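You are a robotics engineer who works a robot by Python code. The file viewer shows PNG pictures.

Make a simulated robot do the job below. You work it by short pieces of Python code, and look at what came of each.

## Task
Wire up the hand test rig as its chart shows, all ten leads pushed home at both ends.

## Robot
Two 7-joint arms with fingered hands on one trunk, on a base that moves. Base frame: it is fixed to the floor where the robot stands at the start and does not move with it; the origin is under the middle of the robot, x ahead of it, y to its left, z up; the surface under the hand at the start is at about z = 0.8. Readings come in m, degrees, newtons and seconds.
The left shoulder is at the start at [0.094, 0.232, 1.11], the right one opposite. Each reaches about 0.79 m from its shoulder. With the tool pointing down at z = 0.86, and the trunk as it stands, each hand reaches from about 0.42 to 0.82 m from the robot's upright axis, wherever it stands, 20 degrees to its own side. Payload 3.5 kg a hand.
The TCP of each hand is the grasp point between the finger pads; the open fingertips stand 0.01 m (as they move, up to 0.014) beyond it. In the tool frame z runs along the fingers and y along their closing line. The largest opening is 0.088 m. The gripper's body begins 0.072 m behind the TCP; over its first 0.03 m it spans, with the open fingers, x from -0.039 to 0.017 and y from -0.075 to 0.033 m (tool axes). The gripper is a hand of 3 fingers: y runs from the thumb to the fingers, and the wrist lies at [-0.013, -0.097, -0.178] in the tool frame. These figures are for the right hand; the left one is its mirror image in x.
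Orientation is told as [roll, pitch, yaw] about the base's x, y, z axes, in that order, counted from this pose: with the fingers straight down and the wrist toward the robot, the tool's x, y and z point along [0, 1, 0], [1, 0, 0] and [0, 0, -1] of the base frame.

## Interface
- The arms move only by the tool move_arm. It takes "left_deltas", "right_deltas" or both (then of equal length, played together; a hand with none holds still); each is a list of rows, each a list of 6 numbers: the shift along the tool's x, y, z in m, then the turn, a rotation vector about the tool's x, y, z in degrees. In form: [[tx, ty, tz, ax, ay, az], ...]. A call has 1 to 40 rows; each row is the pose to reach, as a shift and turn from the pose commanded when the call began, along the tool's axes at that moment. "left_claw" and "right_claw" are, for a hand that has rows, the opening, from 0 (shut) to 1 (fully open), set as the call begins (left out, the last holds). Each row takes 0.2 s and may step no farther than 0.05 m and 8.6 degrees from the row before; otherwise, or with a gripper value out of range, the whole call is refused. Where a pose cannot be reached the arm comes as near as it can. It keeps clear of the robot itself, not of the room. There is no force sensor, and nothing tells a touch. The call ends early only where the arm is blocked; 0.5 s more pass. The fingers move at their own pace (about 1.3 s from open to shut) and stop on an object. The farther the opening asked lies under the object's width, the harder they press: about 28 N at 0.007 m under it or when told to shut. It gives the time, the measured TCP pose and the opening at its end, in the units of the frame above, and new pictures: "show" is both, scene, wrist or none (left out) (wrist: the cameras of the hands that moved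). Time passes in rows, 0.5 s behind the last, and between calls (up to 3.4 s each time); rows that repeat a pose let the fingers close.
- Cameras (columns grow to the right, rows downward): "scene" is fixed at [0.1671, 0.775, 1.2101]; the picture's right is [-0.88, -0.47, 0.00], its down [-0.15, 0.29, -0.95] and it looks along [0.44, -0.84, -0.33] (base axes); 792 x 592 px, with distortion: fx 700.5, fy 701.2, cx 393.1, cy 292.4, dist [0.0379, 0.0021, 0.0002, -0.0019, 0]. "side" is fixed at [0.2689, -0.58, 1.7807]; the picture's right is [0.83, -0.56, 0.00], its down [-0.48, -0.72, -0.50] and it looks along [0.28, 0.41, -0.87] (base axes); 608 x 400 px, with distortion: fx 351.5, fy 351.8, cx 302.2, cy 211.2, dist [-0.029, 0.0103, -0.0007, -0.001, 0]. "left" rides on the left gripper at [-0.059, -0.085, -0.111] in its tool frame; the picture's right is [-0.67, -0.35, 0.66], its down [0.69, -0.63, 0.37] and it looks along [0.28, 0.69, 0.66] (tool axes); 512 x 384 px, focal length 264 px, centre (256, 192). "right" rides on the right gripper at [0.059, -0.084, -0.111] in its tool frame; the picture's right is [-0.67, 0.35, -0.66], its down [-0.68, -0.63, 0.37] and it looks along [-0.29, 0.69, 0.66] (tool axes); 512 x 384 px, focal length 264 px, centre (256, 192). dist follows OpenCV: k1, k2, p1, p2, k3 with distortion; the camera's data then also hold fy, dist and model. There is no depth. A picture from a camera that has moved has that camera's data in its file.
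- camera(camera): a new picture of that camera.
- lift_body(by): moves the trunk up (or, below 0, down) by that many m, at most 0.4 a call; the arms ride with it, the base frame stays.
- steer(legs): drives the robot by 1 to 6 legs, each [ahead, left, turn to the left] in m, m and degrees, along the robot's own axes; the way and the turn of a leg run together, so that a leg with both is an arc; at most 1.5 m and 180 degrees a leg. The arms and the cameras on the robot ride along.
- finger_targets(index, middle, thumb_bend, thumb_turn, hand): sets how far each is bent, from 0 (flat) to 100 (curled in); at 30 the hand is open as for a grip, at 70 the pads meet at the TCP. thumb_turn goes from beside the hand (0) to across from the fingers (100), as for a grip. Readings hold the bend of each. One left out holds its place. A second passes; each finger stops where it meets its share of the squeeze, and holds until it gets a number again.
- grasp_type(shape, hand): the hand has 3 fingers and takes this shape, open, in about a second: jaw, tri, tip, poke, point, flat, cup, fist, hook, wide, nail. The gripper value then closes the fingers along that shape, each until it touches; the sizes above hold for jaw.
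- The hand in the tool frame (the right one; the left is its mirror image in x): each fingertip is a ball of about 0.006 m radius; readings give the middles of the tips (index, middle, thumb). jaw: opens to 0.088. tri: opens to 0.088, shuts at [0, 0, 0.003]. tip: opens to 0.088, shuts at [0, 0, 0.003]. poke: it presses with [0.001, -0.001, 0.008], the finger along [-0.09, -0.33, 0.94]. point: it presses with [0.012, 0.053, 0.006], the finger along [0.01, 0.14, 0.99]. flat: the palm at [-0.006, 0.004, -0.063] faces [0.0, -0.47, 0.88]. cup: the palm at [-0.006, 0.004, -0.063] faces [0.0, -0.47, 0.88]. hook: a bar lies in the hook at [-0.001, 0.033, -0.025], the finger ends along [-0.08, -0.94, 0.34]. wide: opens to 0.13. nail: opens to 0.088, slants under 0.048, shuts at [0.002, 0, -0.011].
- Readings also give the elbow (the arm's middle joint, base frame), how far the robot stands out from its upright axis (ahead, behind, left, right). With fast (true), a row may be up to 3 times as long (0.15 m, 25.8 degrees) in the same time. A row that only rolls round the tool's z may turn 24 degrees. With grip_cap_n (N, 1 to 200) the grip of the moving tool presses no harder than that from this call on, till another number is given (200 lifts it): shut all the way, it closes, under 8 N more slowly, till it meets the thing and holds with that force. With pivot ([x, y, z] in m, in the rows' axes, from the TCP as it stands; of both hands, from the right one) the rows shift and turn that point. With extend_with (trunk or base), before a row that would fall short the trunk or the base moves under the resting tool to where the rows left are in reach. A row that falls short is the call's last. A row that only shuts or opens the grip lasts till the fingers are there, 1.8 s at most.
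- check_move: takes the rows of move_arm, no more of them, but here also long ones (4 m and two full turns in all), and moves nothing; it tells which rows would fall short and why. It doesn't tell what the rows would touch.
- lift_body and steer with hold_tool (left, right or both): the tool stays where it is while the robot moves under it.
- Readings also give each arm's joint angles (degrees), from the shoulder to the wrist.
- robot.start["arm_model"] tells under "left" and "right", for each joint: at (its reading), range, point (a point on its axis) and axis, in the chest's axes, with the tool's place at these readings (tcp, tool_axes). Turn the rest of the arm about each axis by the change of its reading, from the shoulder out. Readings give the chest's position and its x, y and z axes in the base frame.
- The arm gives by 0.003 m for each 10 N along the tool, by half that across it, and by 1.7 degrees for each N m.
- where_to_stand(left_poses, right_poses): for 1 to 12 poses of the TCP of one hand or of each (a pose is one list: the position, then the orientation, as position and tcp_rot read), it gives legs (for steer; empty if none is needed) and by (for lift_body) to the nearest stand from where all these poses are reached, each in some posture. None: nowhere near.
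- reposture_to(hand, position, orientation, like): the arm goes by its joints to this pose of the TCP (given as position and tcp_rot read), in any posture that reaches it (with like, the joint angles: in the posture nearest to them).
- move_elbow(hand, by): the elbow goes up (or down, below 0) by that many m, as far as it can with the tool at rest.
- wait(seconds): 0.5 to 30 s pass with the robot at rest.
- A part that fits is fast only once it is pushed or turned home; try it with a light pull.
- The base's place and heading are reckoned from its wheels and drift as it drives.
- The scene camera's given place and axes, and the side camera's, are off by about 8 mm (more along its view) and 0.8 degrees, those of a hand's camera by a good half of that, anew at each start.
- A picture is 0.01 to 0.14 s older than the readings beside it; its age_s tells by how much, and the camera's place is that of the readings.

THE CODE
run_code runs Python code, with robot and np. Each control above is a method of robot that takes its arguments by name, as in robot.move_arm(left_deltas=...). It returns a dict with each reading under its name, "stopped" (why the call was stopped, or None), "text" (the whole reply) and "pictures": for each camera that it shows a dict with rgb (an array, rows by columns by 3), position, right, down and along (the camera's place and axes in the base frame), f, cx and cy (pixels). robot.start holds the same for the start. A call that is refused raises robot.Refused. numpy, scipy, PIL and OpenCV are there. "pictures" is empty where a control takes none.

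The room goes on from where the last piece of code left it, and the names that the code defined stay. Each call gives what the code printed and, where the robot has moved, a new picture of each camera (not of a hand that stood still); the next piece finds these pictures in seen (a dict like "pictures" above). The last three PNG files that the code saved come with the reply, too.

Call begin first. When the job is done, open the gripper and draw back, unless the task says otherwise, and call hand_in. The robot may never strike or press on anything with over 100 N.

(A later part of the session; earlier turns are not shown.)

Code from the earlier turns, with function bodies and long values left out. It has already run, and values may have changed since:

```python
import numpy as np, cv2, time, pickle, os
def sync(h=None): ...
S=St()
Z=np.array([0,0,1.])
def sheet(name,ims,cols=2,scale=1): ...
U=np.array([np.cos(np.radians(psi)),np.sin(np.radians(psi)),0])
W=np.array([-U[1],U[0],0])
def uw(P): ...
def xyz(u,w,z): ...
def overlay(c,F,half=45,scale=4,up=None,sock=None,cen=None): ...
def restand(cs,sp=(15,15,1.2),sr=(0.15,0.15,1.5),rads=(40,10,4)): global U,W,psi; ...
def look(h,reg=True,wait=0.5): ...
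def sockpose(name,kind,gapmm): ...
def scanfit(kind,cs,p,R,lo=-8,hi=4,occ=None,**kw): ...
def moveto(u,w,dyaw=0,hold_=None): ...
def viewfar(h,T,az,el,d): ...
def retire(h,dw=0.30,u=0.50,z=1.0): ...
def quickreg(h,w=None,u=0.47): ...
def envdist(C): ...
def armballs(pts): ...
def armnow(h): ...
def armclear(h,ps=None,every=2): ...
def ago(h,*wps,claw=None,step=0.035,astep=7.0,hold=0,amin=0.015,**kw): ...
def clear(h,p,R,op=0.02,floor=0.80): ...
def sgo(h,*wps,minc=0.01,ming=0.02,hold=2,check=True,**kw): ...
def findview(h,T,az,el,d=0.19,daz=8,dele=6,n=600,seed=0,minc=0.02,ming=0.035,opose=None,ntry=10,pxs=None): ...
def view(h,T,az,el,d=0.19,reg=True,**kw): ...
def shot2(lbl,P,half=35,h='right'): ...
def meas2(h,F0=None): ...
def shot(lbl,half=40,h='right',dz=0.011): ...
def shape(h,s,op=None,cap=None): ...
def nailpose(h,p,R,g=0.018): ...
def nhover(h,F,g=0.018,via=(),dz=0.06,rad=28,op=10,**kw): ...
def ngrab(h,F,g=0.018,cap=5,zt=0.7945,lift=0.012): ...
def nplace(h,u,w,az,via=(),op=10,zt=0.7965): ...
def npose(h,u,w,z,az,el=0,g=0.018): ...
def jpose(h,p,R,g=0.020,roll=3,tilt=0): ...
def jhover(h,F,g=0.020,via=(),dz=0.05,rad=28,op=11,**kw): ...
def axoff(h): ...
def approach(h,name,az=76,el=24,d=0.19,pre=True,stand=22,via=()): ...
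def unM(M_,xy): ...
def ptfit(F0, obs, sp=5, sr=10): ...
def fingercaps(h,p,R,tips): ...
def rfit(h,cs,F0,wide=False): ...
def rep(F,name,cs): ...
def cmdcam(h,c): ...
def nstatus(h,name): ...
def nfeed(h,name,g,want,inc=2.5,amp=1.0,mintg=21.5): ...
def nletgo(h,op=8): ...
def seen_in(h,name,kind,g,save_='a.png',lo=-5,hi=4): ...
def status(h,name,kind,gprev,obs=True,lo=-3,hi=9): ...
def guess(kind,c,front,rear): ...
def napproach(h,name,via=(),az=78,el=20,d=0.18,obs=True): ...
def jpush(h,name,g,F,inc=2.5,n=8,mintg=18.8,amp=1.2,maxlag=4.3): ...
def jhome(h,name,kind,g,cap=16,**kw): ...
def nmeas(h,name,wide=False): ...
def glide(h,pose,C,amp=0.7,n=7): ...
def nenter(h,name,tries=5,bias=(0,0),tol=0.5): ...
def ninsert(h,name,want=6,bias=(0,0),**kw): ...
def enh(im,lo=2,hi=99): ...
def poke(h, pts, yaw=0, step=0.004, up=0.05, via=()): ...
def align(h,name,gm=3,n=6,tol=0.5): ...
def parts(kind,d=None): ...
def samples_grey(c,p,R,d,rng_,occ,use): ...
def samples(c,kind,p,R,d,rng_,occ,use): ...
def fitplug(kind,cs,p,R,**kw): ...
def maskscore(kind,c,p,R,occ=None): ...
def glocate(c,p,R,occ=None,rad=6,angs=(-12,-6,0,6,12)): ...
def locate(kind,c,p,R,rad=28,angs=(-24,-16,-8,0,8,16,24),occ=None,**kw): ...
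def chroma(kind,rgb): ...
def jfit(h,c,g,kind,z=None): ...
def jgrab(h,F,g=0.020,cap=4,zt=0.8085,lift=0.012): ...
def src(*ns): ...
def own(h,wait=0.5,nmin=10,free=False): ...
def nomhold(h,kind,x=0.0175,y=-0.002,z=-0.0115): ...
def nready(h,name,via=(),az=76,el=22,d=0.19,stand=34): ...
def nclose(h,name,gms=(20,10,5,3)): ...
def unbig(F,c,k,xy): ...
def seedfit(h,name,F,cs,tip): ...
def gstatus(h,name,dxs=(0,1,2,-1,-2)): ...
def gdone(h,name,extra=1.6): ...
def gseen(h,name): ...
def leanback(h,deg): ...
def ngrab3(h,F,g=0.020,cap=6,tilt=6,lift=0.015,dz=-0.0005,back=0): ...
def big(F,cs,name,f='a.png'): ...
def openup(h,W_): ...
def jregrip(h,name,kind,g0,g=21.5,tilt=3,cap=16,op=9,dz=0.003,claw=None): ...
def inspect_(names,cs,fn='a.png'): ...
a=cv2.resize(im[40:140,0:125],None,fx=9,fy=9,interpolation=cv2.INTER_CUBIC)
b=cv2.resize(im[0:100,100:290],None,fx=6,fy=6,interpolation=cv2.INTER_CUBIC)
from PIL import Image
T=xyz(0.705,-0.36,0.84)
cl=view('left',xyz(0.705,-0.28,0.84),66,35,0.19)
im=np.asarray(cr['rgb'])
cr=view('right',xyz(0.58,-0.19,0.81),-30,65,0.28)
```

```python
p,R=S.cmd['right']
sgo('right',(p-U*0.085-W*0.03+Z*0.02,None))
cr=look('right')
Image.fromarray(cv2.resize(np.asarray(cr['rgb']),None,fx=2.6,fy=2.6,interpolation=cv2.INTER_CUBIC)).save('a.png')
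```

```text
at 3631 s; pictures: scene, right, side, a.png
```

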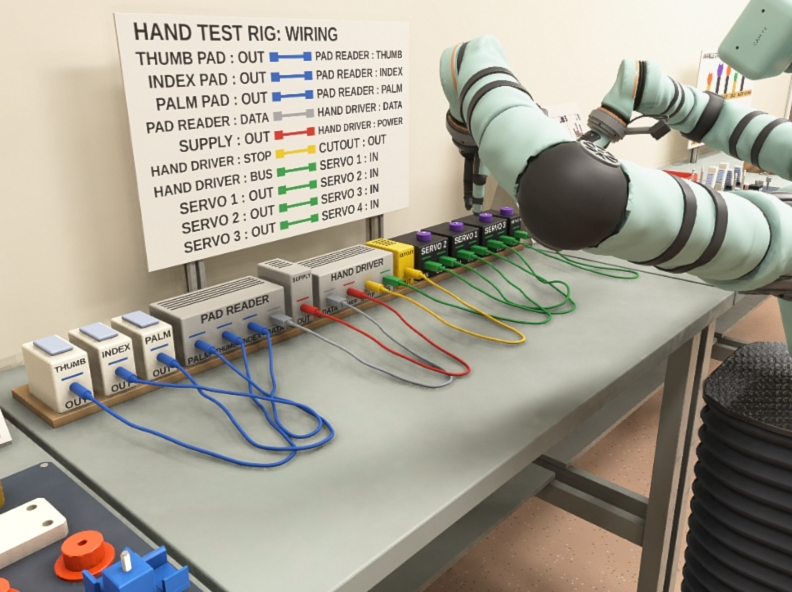

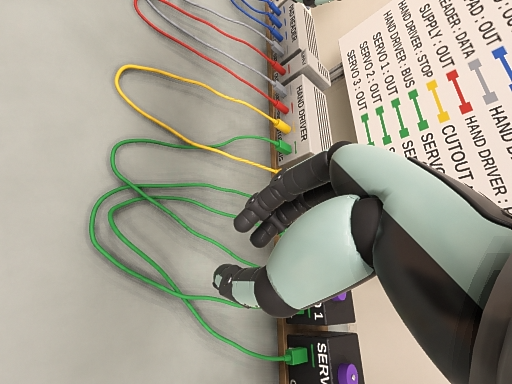

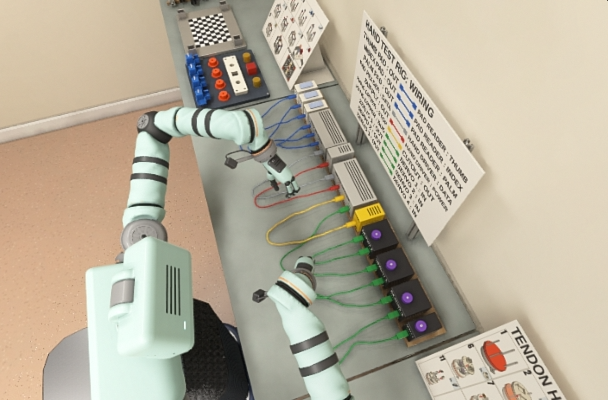

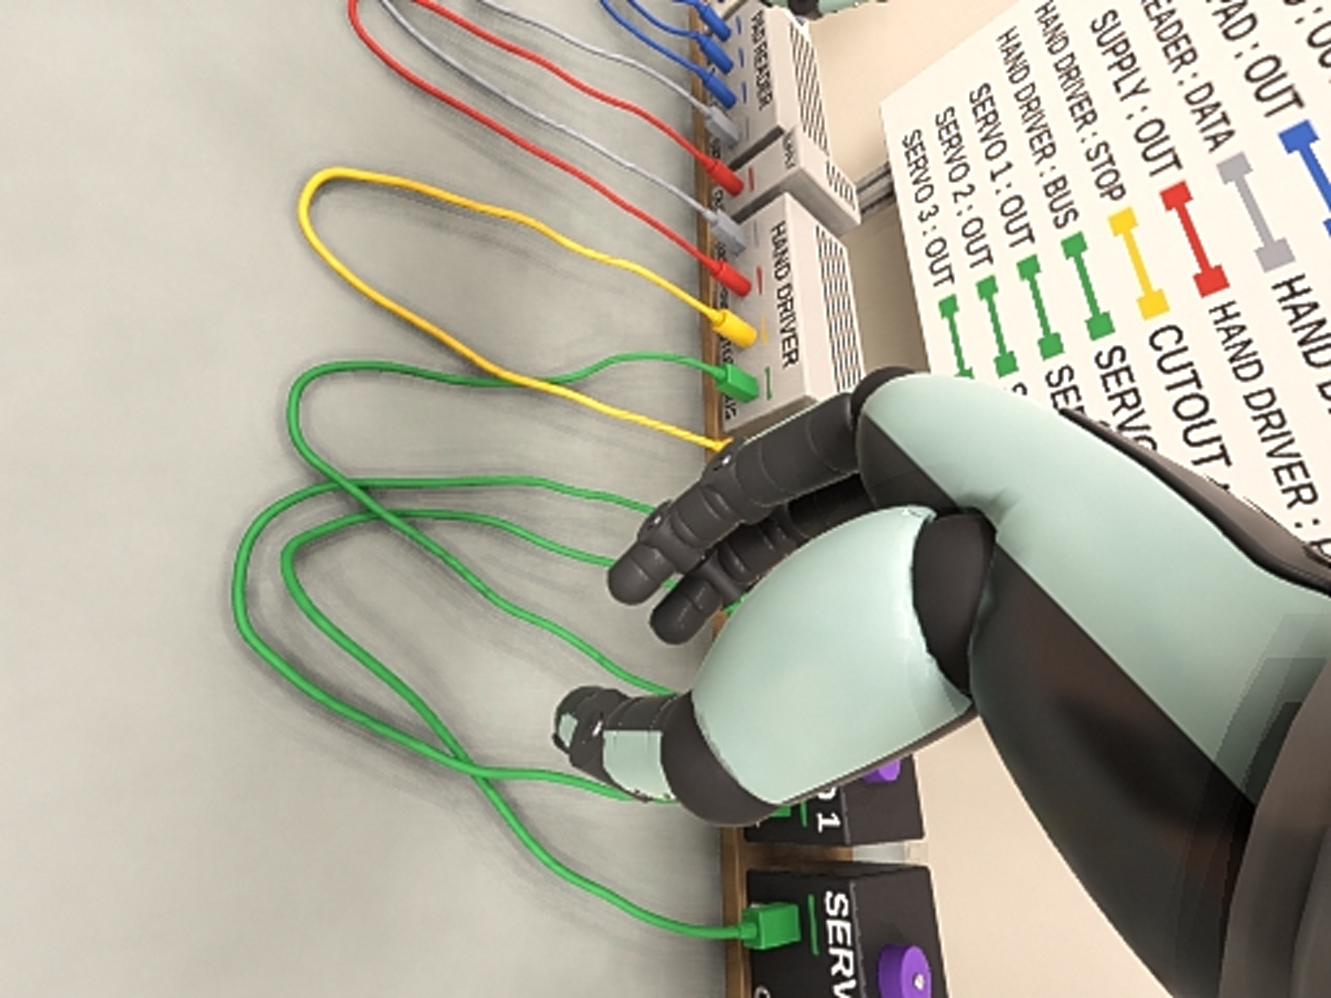

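```python
retire('right',0.27)
_=moveto(0.02,0.2)
_=restand([look('left',False),look('right',False,wait=0)]); sync()
cr=view('right',xyz(0.70,0.14,0.84),-58,35,0.19)
cl=view('left',xyz(0.70,0.22,0.84),58,35,0.19)
cr=look('right')
print(uw(cl['position']),uw(cr['position']),cl['reg']['n'],cr['reg']['n'])
inspect_(['d_power','d_data','supply','r_data','r_index','r_thumb'],[cl,cr])
```

```text
base [0.017 0.209 0.025]
restand {'n': 2, 'med': 9.0, 'dx': array([0., 0., 0., 0., 0., 0.]), 'sd': array([9., 9., 9., 9., 9., 9.])}
restand {'n': 34, 'med': 0.07, 'dx': array([-0.01, -5.68, -0.97, -0.03,  0.09, -0.11]), 'sd': array([0.73, 1.42, 0.67, 0.12, 0.13, 0.17])}
[0.631 0.349 0.963] [0.618 0.003 0.956] 71 91
d_power front [713.7  60.6 840.3] ang [-0.1  0.1  0. ] n 84 med 0.13 q  gap 1.2 [71]
d_data front [714.1 103.4 839.8] ang [-2.   0.1  0.9] n 410 med 0.26 q  gap 0.8 [71, 91]
supply front [714.6 156.8 840.3] ang [-0.3  0.5  0. ] n 242 med 0.09 q  gap 0.3 [71, 91]
r_data front [714.3 211.3 839.9] ang [ 1.3 -0.3  0.1] n 377 med 0.31 q  gap 0.6 [71, 91]
r_index front [714.4 253.6 840.4] ang [ 0.1  0.4 -0. ] n 275 med 0.16 q  gap 0.5 [71, 91]
r_thumb front [714.2 295.8 839.9] ang [ 0.7  0.4 -0. ] n 89 med 0.10 q  gap 0.7 [91]
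at 3648 s; pictures: scene, right, left, side, a.png
```

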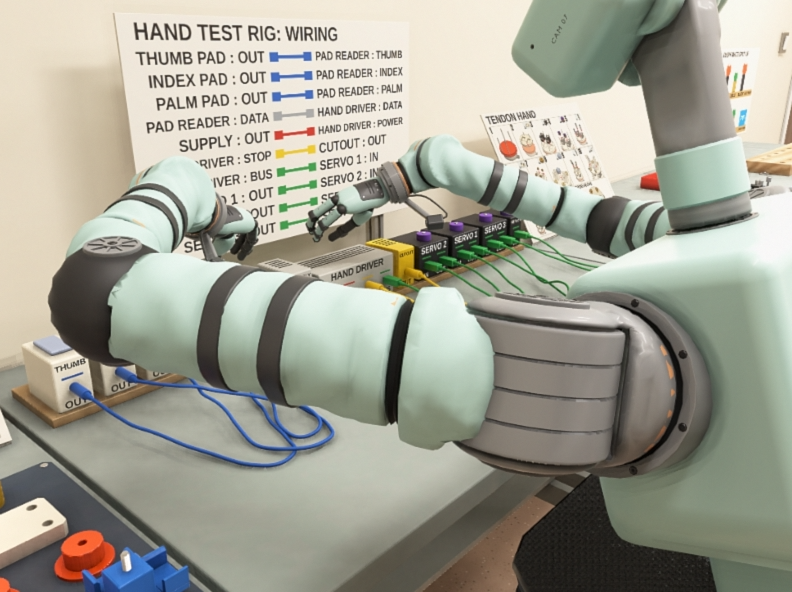

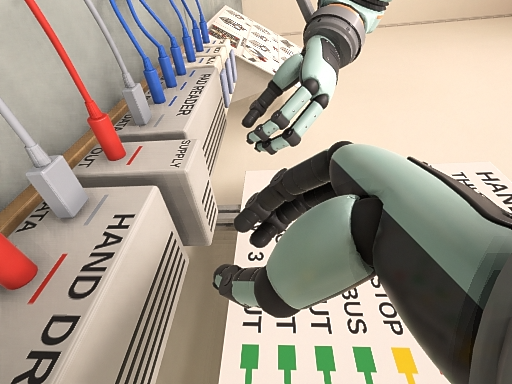

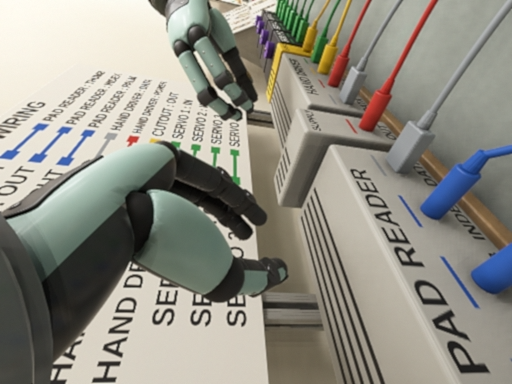

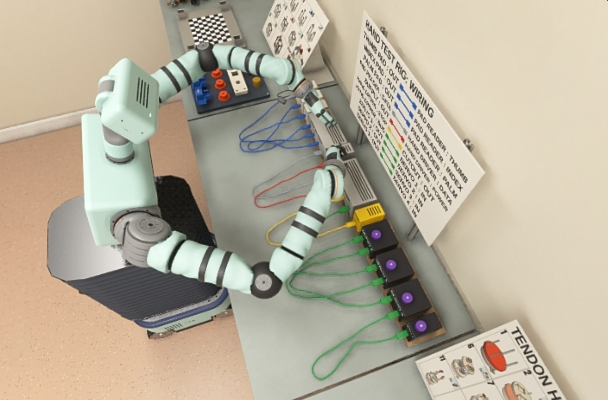

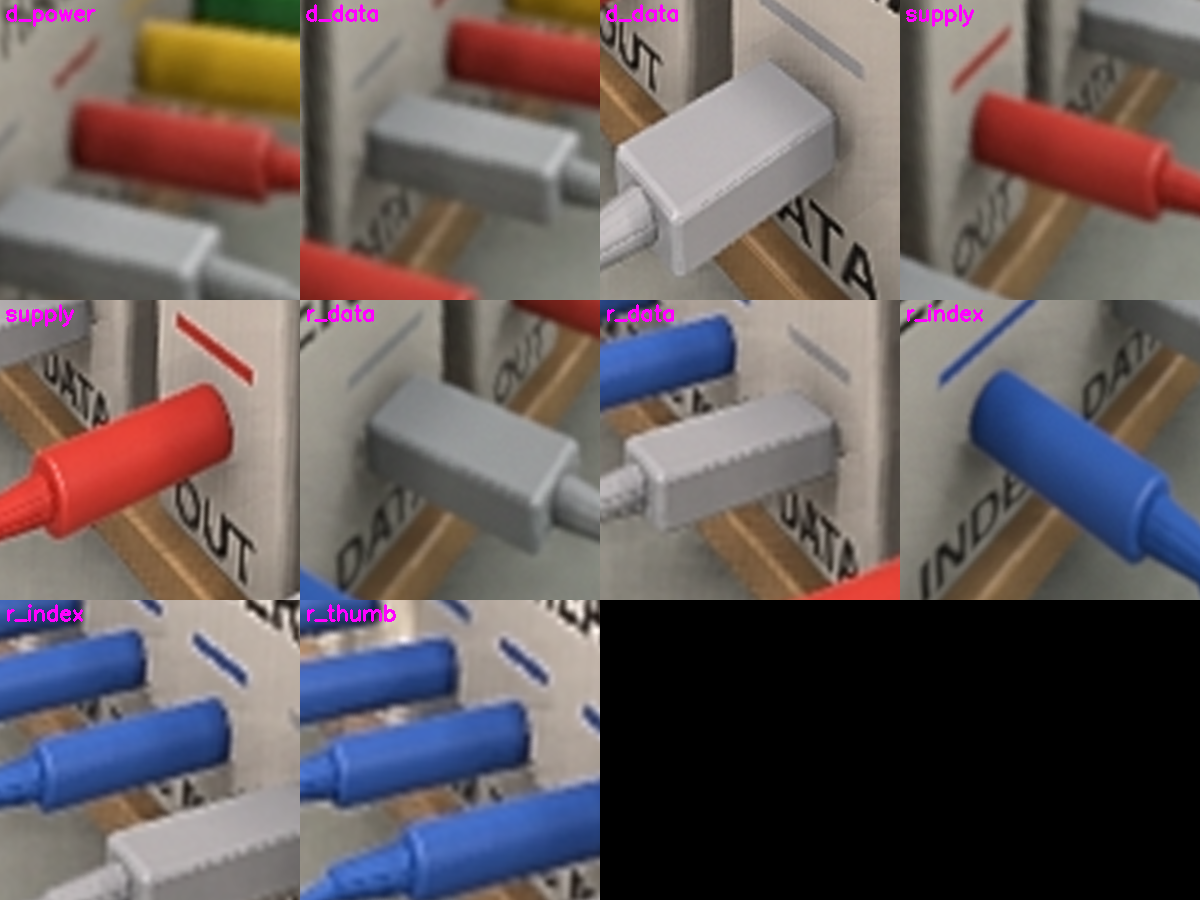

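```python
p,R=S.cmd['right']
sgo('right',(p-W*0.075,None))
cr=look('right'); cl=look('left',wait=0)
inspect_(['d_power','d_data','d_stop'],[cr],'b.png')
inspect_(['d_power'],[cr,cl],'c.png')
retire('left',0.27)
cr=view('right',xyz(0.70,0.42,0.84),-55,35,0.2)
print(uw(cr['position']),cr['reg']['n'])
inspect_(['r_thumb','r_palm','palm','index','thumb'],[cr])
```

```text
d_power front [714.6  60.4 840.7] ang [-1.6  1.3  0. ] n 143 med 0.08 q  gap 0.3 [72]
d_data front [713.9 103.5 840. ] ang [-0.3 -0.6  0.5] n 190 med 0.27 q  gap 1.0 [72]
d_stop front [714.4  18.5 840.7] ang [ 0.7 -0.9  0. ] n 203 med 0.08 q  gap 0.5 [72]
d_power front [714.3  60.5 840.5] ang [-0.3  0.2  0. ] n 226 med 0.10 q  gap 0.6 [72, 71]
[0.605 0.28  0.962] 66
r_thumb not seen
r_palm not seen
palm front [713.6 390.2 841.3] ang [-2.5  2.9  0.1] n 153 med 0.16 q  gap 1.3 [66]
index front [714.3 445.3 840.2] ang [-1.3  1.   0. ] n 117 med 0.14 q  gap 0.6 [66]
thumb front [714.6 500.3 839.6] ang [-0.2  0.8  0. ] n 102 med 0.10 q  gap 0.3 [66]
at 3656 s; pictures: scene, right, left, side, b.png, c.png, a.png
```

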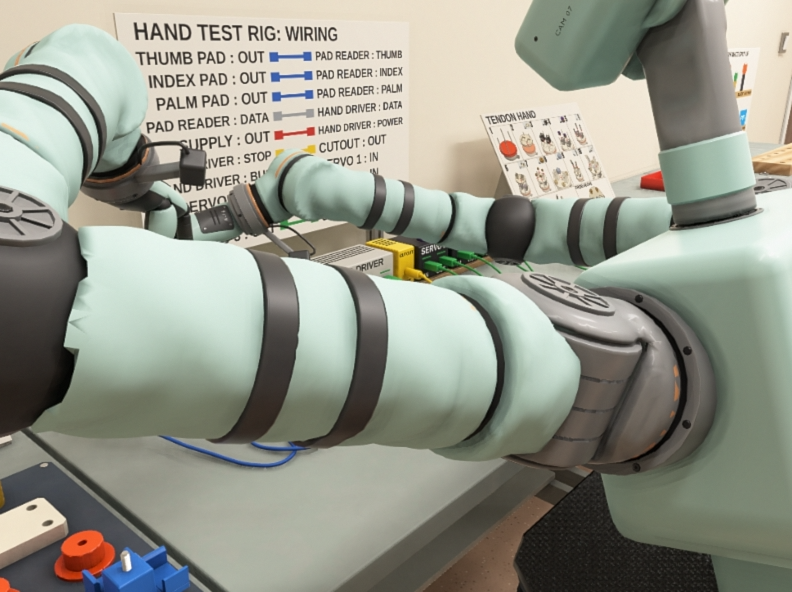

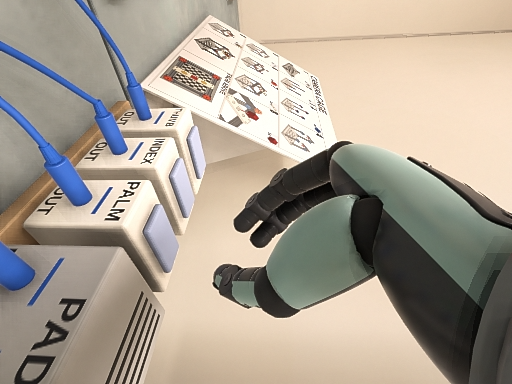

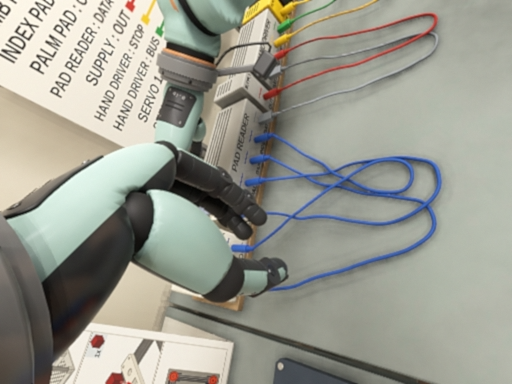

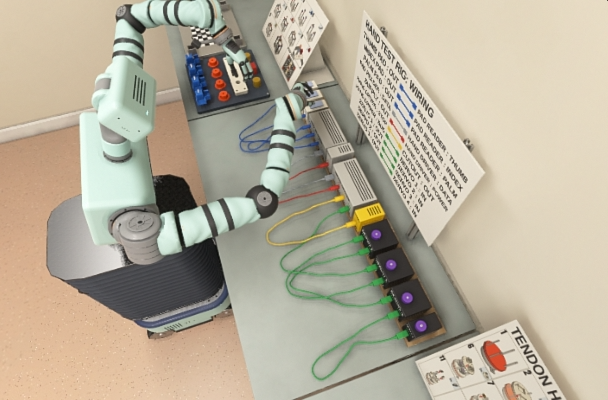

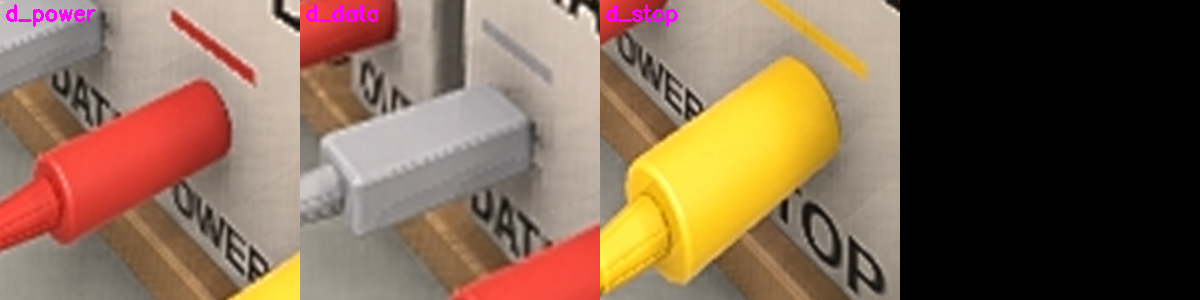

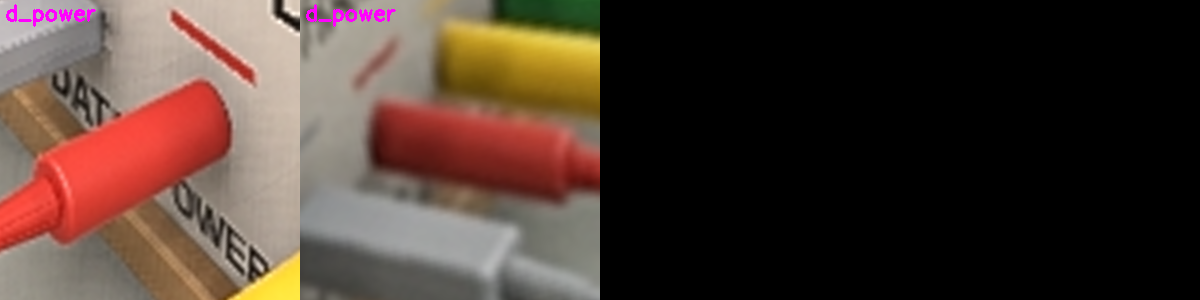

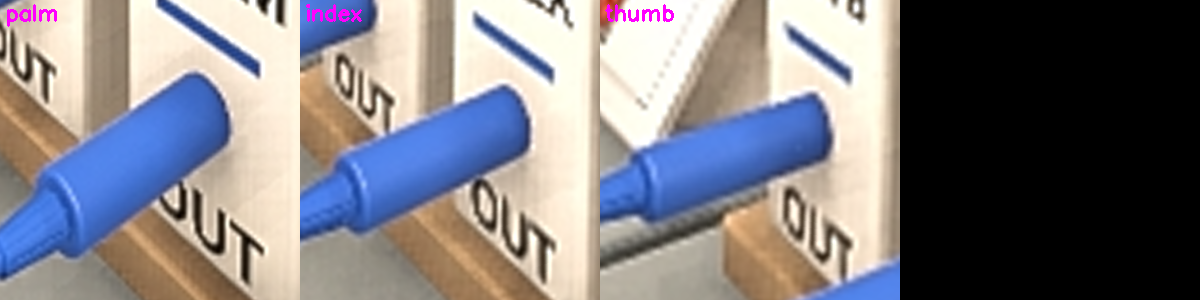

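```python
c1=cr
p,R=S.cmd['right']
sgo('right',(p-W*0.085,None))
c2=look('right')
inspect_(['r_thumb','r_palm','palm'],[c1,c2],'a.png')
c3=view('right',xyz(0.70,0.37,0.84),-35,62,0.2)
print(uw(c3['position']),c3['reg']['n'])
inspect_(['r_index','r_thumb','r_palm','palm','index','thumb'],[c3,c2,c1],'b.png')
```

```text
r_thumb front [712.7 293.7 841.9] ang [-2.8  3.   0.1] n 166 med 0.14 q  gap 2.2 [97]
r_palm front [714.1 336.4 840.8] ang [-2.3  2.2  0. ] n 129 med 0.12 q  gap 0.8 [97]
palm front [714.  390.8 840.6] ang [-0.7  0.9  0. ] n 257 med 0.12 q  gap 0.8 [66, 97]
[0.613 0.312 1.02 ] 85
r_index not seen
r_thumb front [712.7 293.7 841.9] ang [-2.8  3.   0.1] n 166 med 0.14 q  gap 2.2 [97]
r_palm front [714.4 337.2 840.5] ang [ 0.   0.3 -0. ] n 272 med 0.19 q  gap 0.5 [85, 97]
palm front [714.2 391.  840.5] ang [-0.3  0.6  0. ] n 389 med 0.14 q  gap 0.7 [85, 97, 66]
index front [714.5 445.7 839.9] ang [-0.3  0.2  0. ] n 319 med 0.12 q  gap 0.4 [85, 97, 66]
thumb front [714.5 500.3 839.6] ang [-0.4  0.8  0. ] n 281 med 0.10 q  gap 0.4 [85, 97, 66]
at 3660 s; pictures: scene, right, side, a.png, b.png
```

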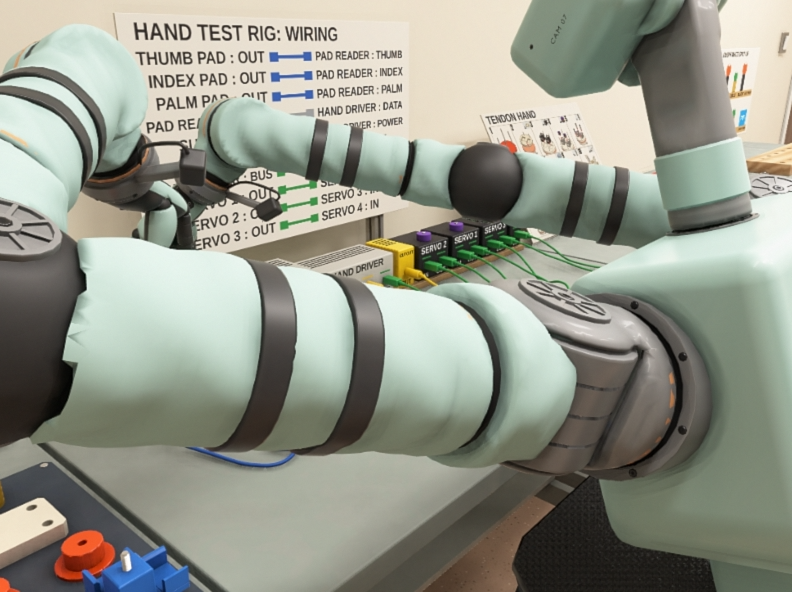

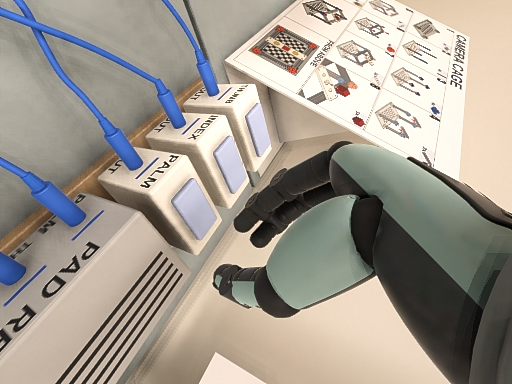

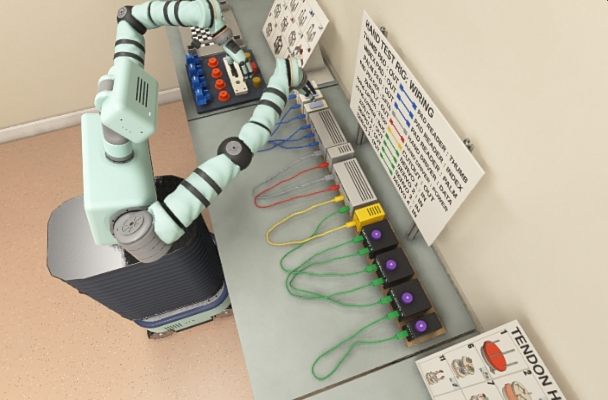

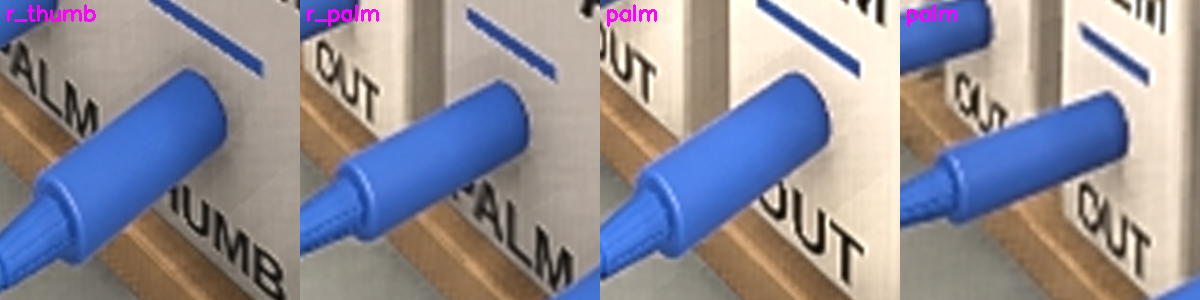

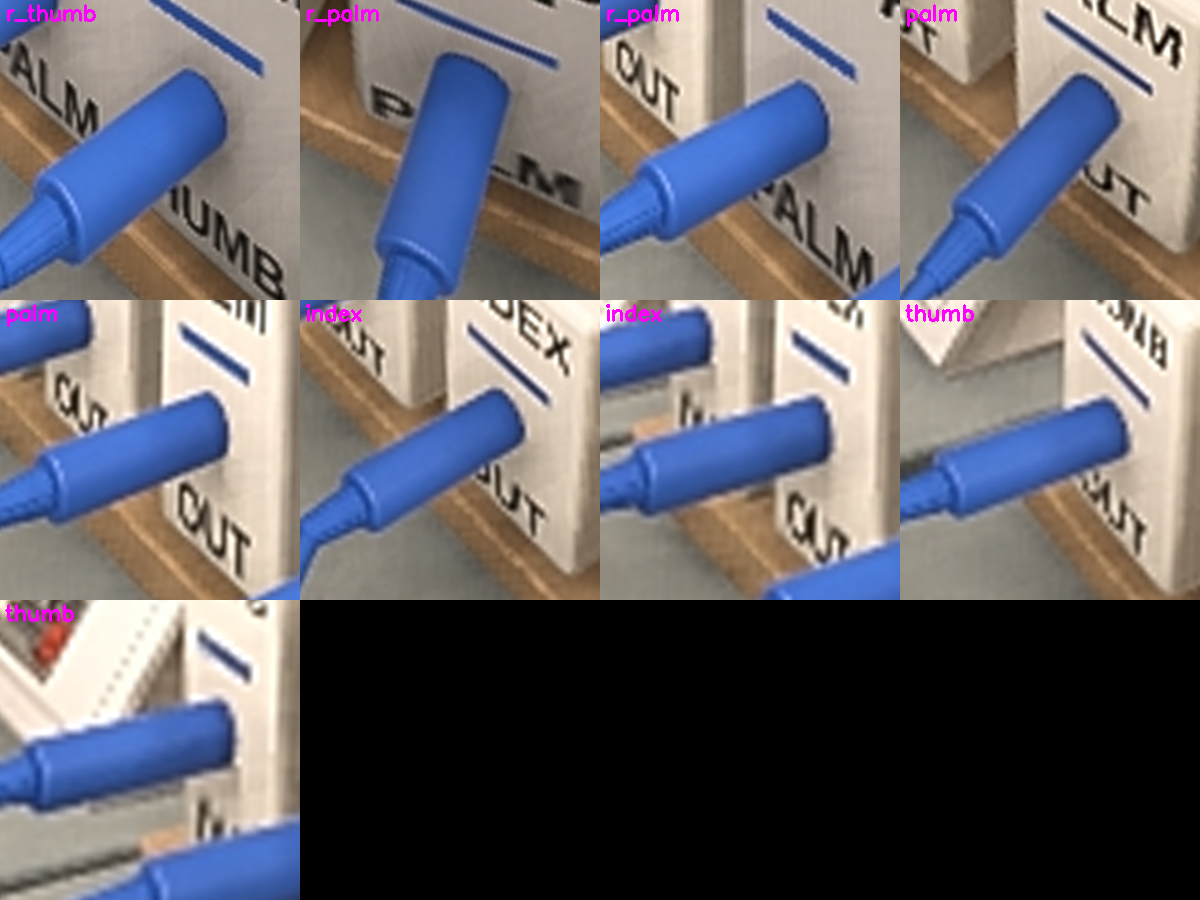

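```python
p,R=S.cmd['right']
sgo('right',(p-W*0.085,None))
c4=look('right'); print(c4['reg']['n'])
inspect_(['r_index','r_thumb','r_palm'],[c4,c2],'b.png')
p,R=S.cmd['right']
retire('right',0.27)
cr=view('right',xyz(0.56,0.37,0.81),-30,65,0.30)
p,R=S.cmd['right']
Image.fromarray(cv2.resize(np.asarray(cr['rgb']),None,fx=2.6,fy=2.6,interpolation=cv2.INTER_CUBIC)).save('a.png')
```

```text
109
r_index front [713.6 252.9 842.4] ang [-0.6  3.8  0. ] n 148 med 0.15 q  gap 1.2 [109]
r_thumb front [713.2 294.4 841.7] ang [-1.6  1.8  0. ] n 290 med 0.12 q  gap 1.7 [109, 97]
r_palm front [714.3 336.9 840.5] ang [-0.6  0.9  0. ] n 237 med 0.11 q  gap 0.6 [109, 97]
at 3670 s; pictures: scene, right, side, b.png, a.png
```

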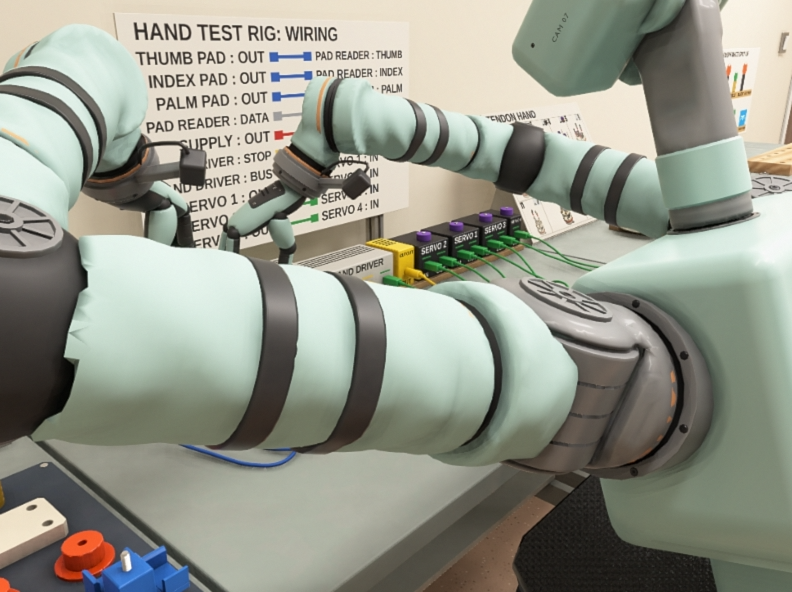

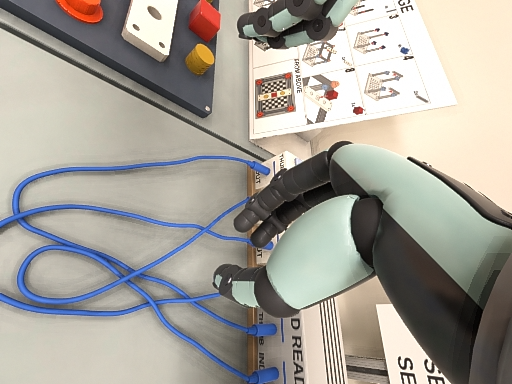

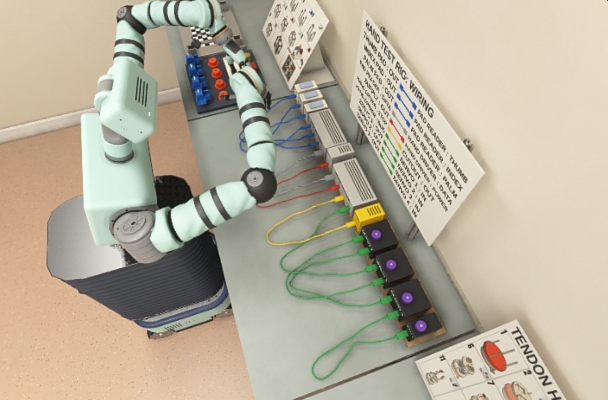

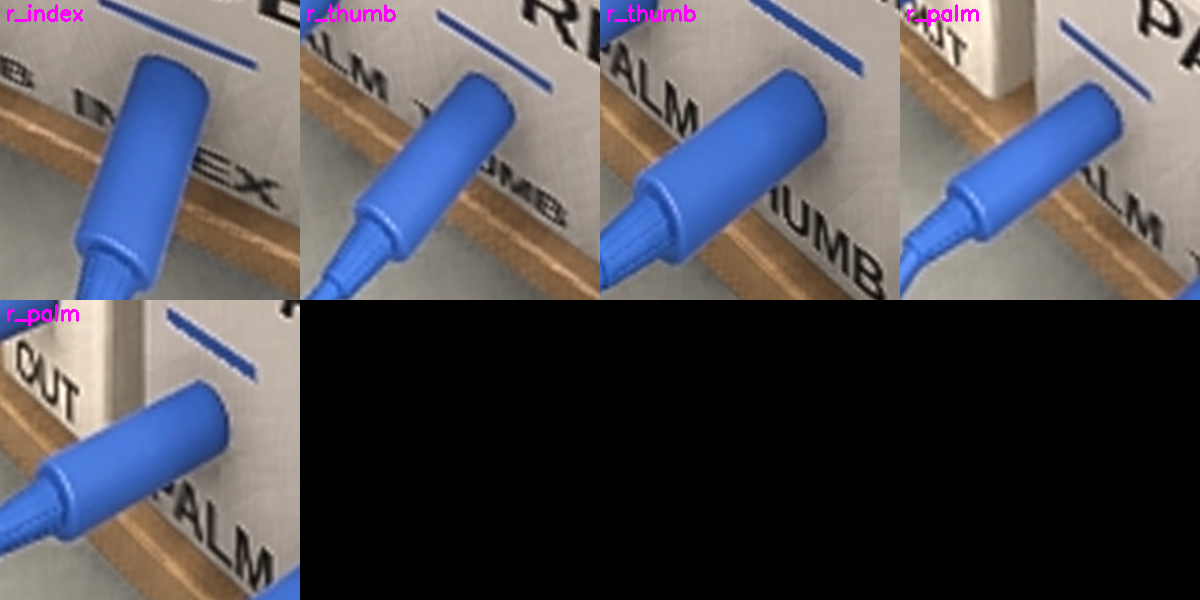

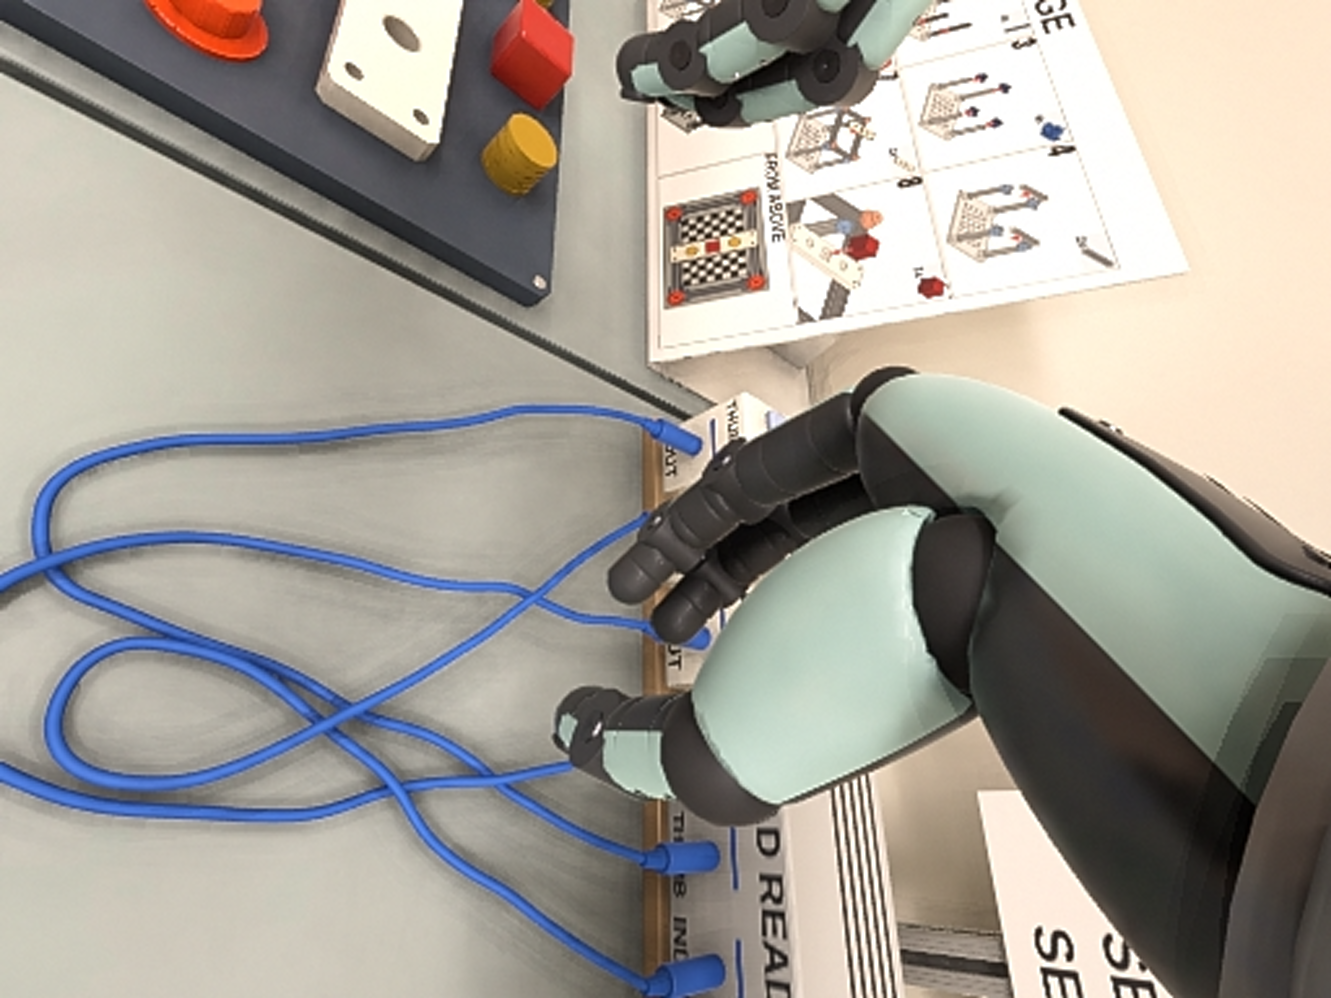

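```python
Image.fromarray(cv2.resize(np.asarray(cr['rgb'])[200:340,10:210],None,fx=6,fy=6,interpolation=cv2.INTER_CUBIC)).save('c.png')
retire('right',0.27)
T=xyz(0.705,0.295,0.84)
c5=view('right',T,-72,30,0.2)
c6=view('left',T,70,35,0.2)
c5=look('right')
print(uw(c5['position']),uw(c6['position']),c5['reg']['n'],c6['reg']['n'])
inspect_(['r_index','r_thumb','r_palm'],[c5,c6],'a.png')
inspect_(['r_thumb'],[c5,c6,c4,c2],None if False else 'b.png')
```

```text
[0.643 0.103 0.97 ] [0.649 0.468 0.985] 53 58
r_index front [714.5 253.  840.2] ang [-0.   0.2  0. ] n 253 med 0.18 q  gap 0.3 [53, 58]
r_thumb front [714.2 295.3 839.9] ang [-1.   0.8  0. ] n 243 med 0.12 q  gap 0.7 [53, 58]
r_palm front [714.5 337.5 839.9] ang [-0.2 -0.1 -0. ] n 261 med 0.12 q  gap 0.4 [53, 58]
r_thumb front [714.2 295.2 840.2] ang [-1.   0.9  0. ] n 525 med 0.15 q  gap 0.7 [53, 58, 109, 97]
at 3685 s; pictures: scene, right, left, side, c.png, a.png, b.png
```

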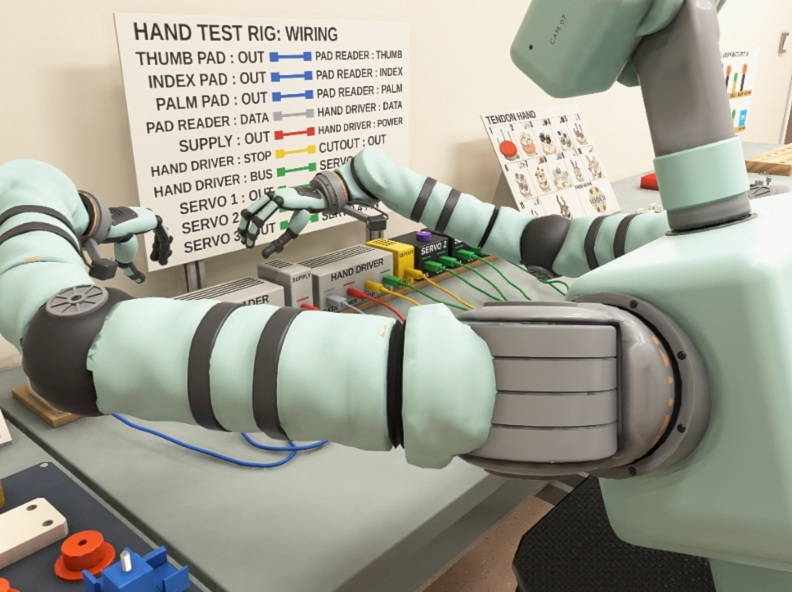

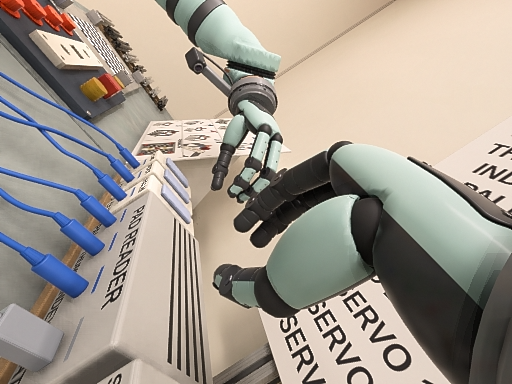

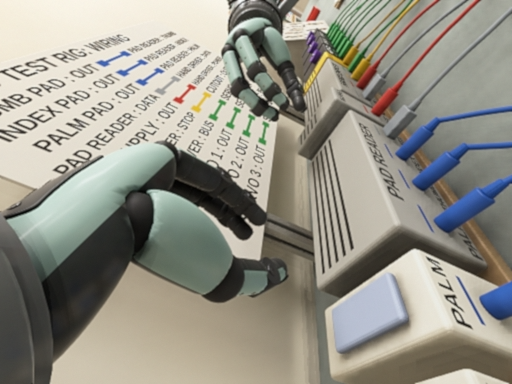

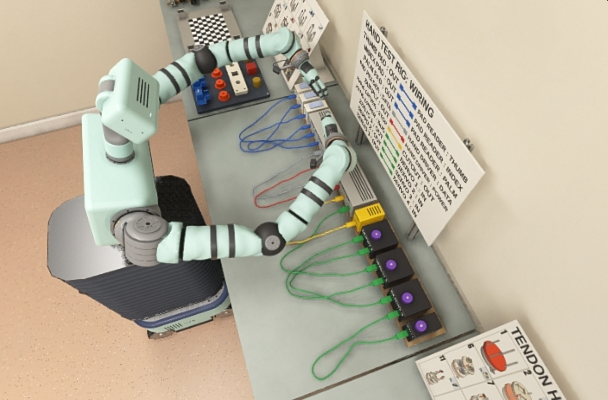

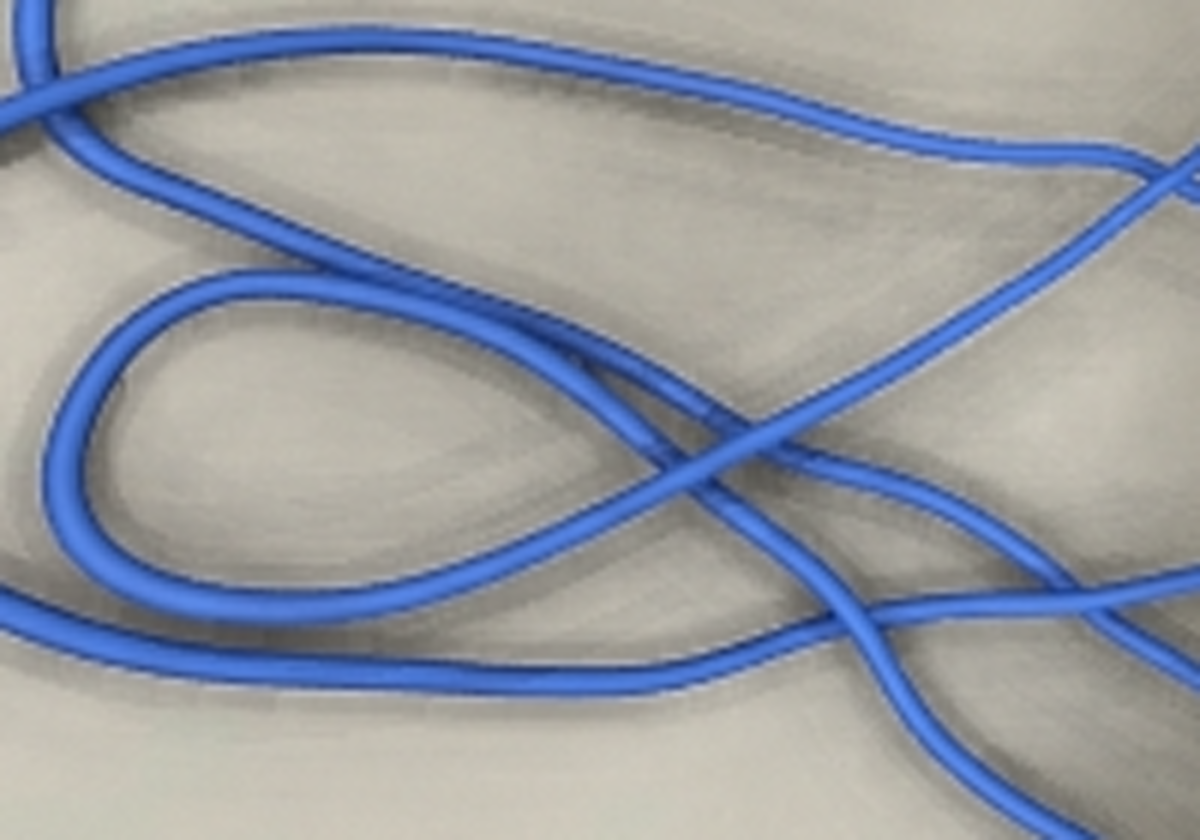

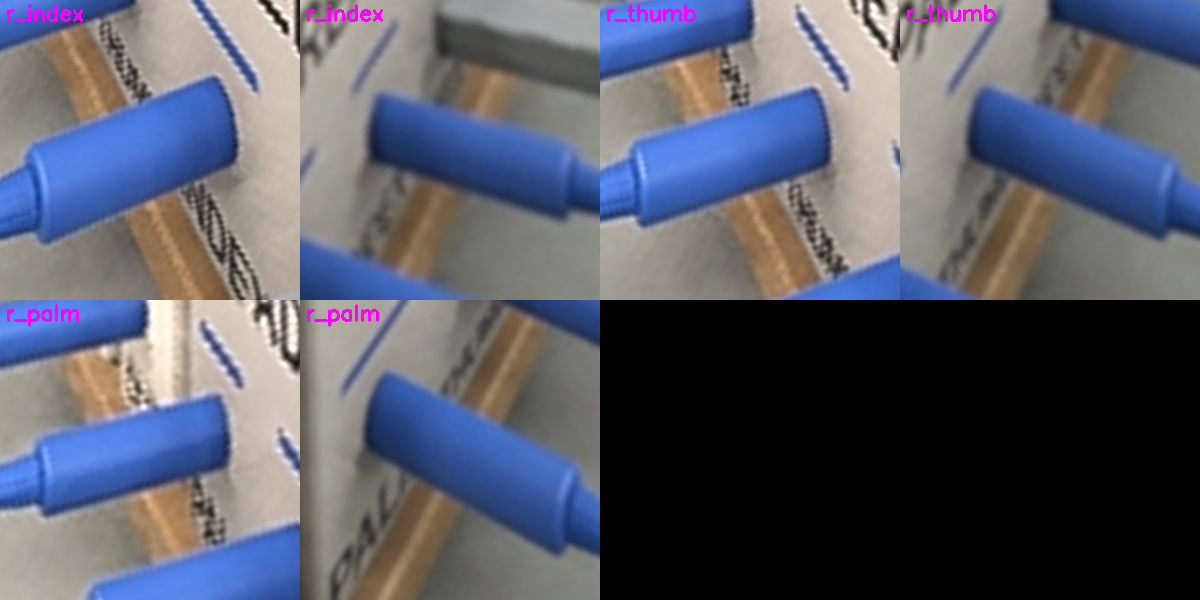

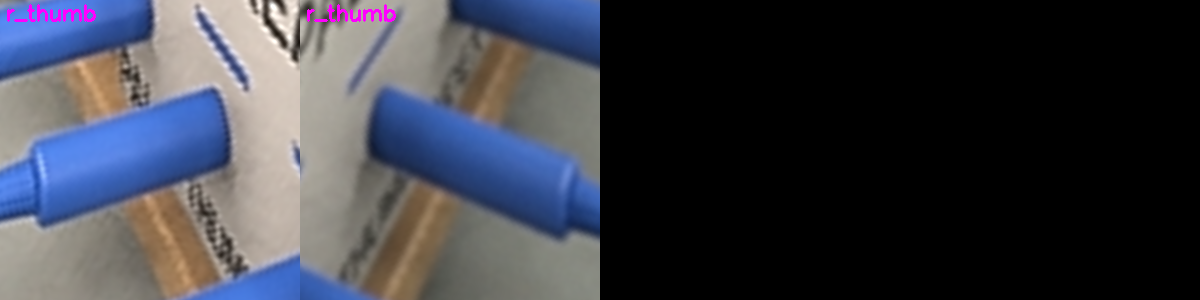

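```python
retire('left',0.27); retire('right',0.27)
_=moveto(0.02,-0.03)
_=restand([look('left',False),look('right',False,wait=0)]); sync()
T=xyz(0.70,-0.023,0.84)
c7=view('right',T,-62,38,0.2)
c8=view('left',T,62,38,0.2)
c7=look('right')
print(uw(c7['position']),uw(c8['position']),c7['reg']['n'],c8['reg']['n'])
inspect_(['d_power','d_stop','bus','cutout'],[c7,c8],'a.png')
F=scanfit('green',[c7,c8],*sockpose('bus','green',0.5),lo=-6,hi=2,occ=None,sr=(3,4,4))
sheet('b.png',[overlay(c_,F,40,7,Z) for c_ in (c7,c8)],2)
```

```text
base [ 0.023 -0.034 -0.185]
restand {'n': 25, 'med': 0.11, 'dx': array([ 0.3 ,  3.77, -0.12, -0.  ,  0.  ,  0.27]), 'sd': array([1.  , 1.69, 0.74, 0.13, 0.13, 0.24])}
restand {'n': 22, 'med': 0.09, 'dx': array([-0.78,  4.3 , -0.07,  0.  ,  0.02,  0.14]), 'sd': array([0.72, 1.39, 0.67, 0.12, 0.13, 0.16])}
[ 0.624 -0.168  0.973] [0.628 0.126 0.973] 66 0
d_power front [714.8  61.6 839.9] ang [ 0.8 -0.6  0. ] n 92 med 0.09 q  gap 0.1 [66]
d_stop front [715.1  19.9 839.5] ang [ 1.8 -1.5  0. ] n 120 med 0.08 q  gap -0.2 [66]
bus front [713.8 -23.1 839.9] ang [2.6 0.5 0.9] n 149 med 0.07 q  gap 1.1 [66]
cutout front [714.7 -76.9 839.8] ang [ 2.1 -2.4  0. ] n 154 med 0.14 q  gap 0.2 [66]
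at 3704 s; pictures: scene, right, left, side, a.png, b.png
```

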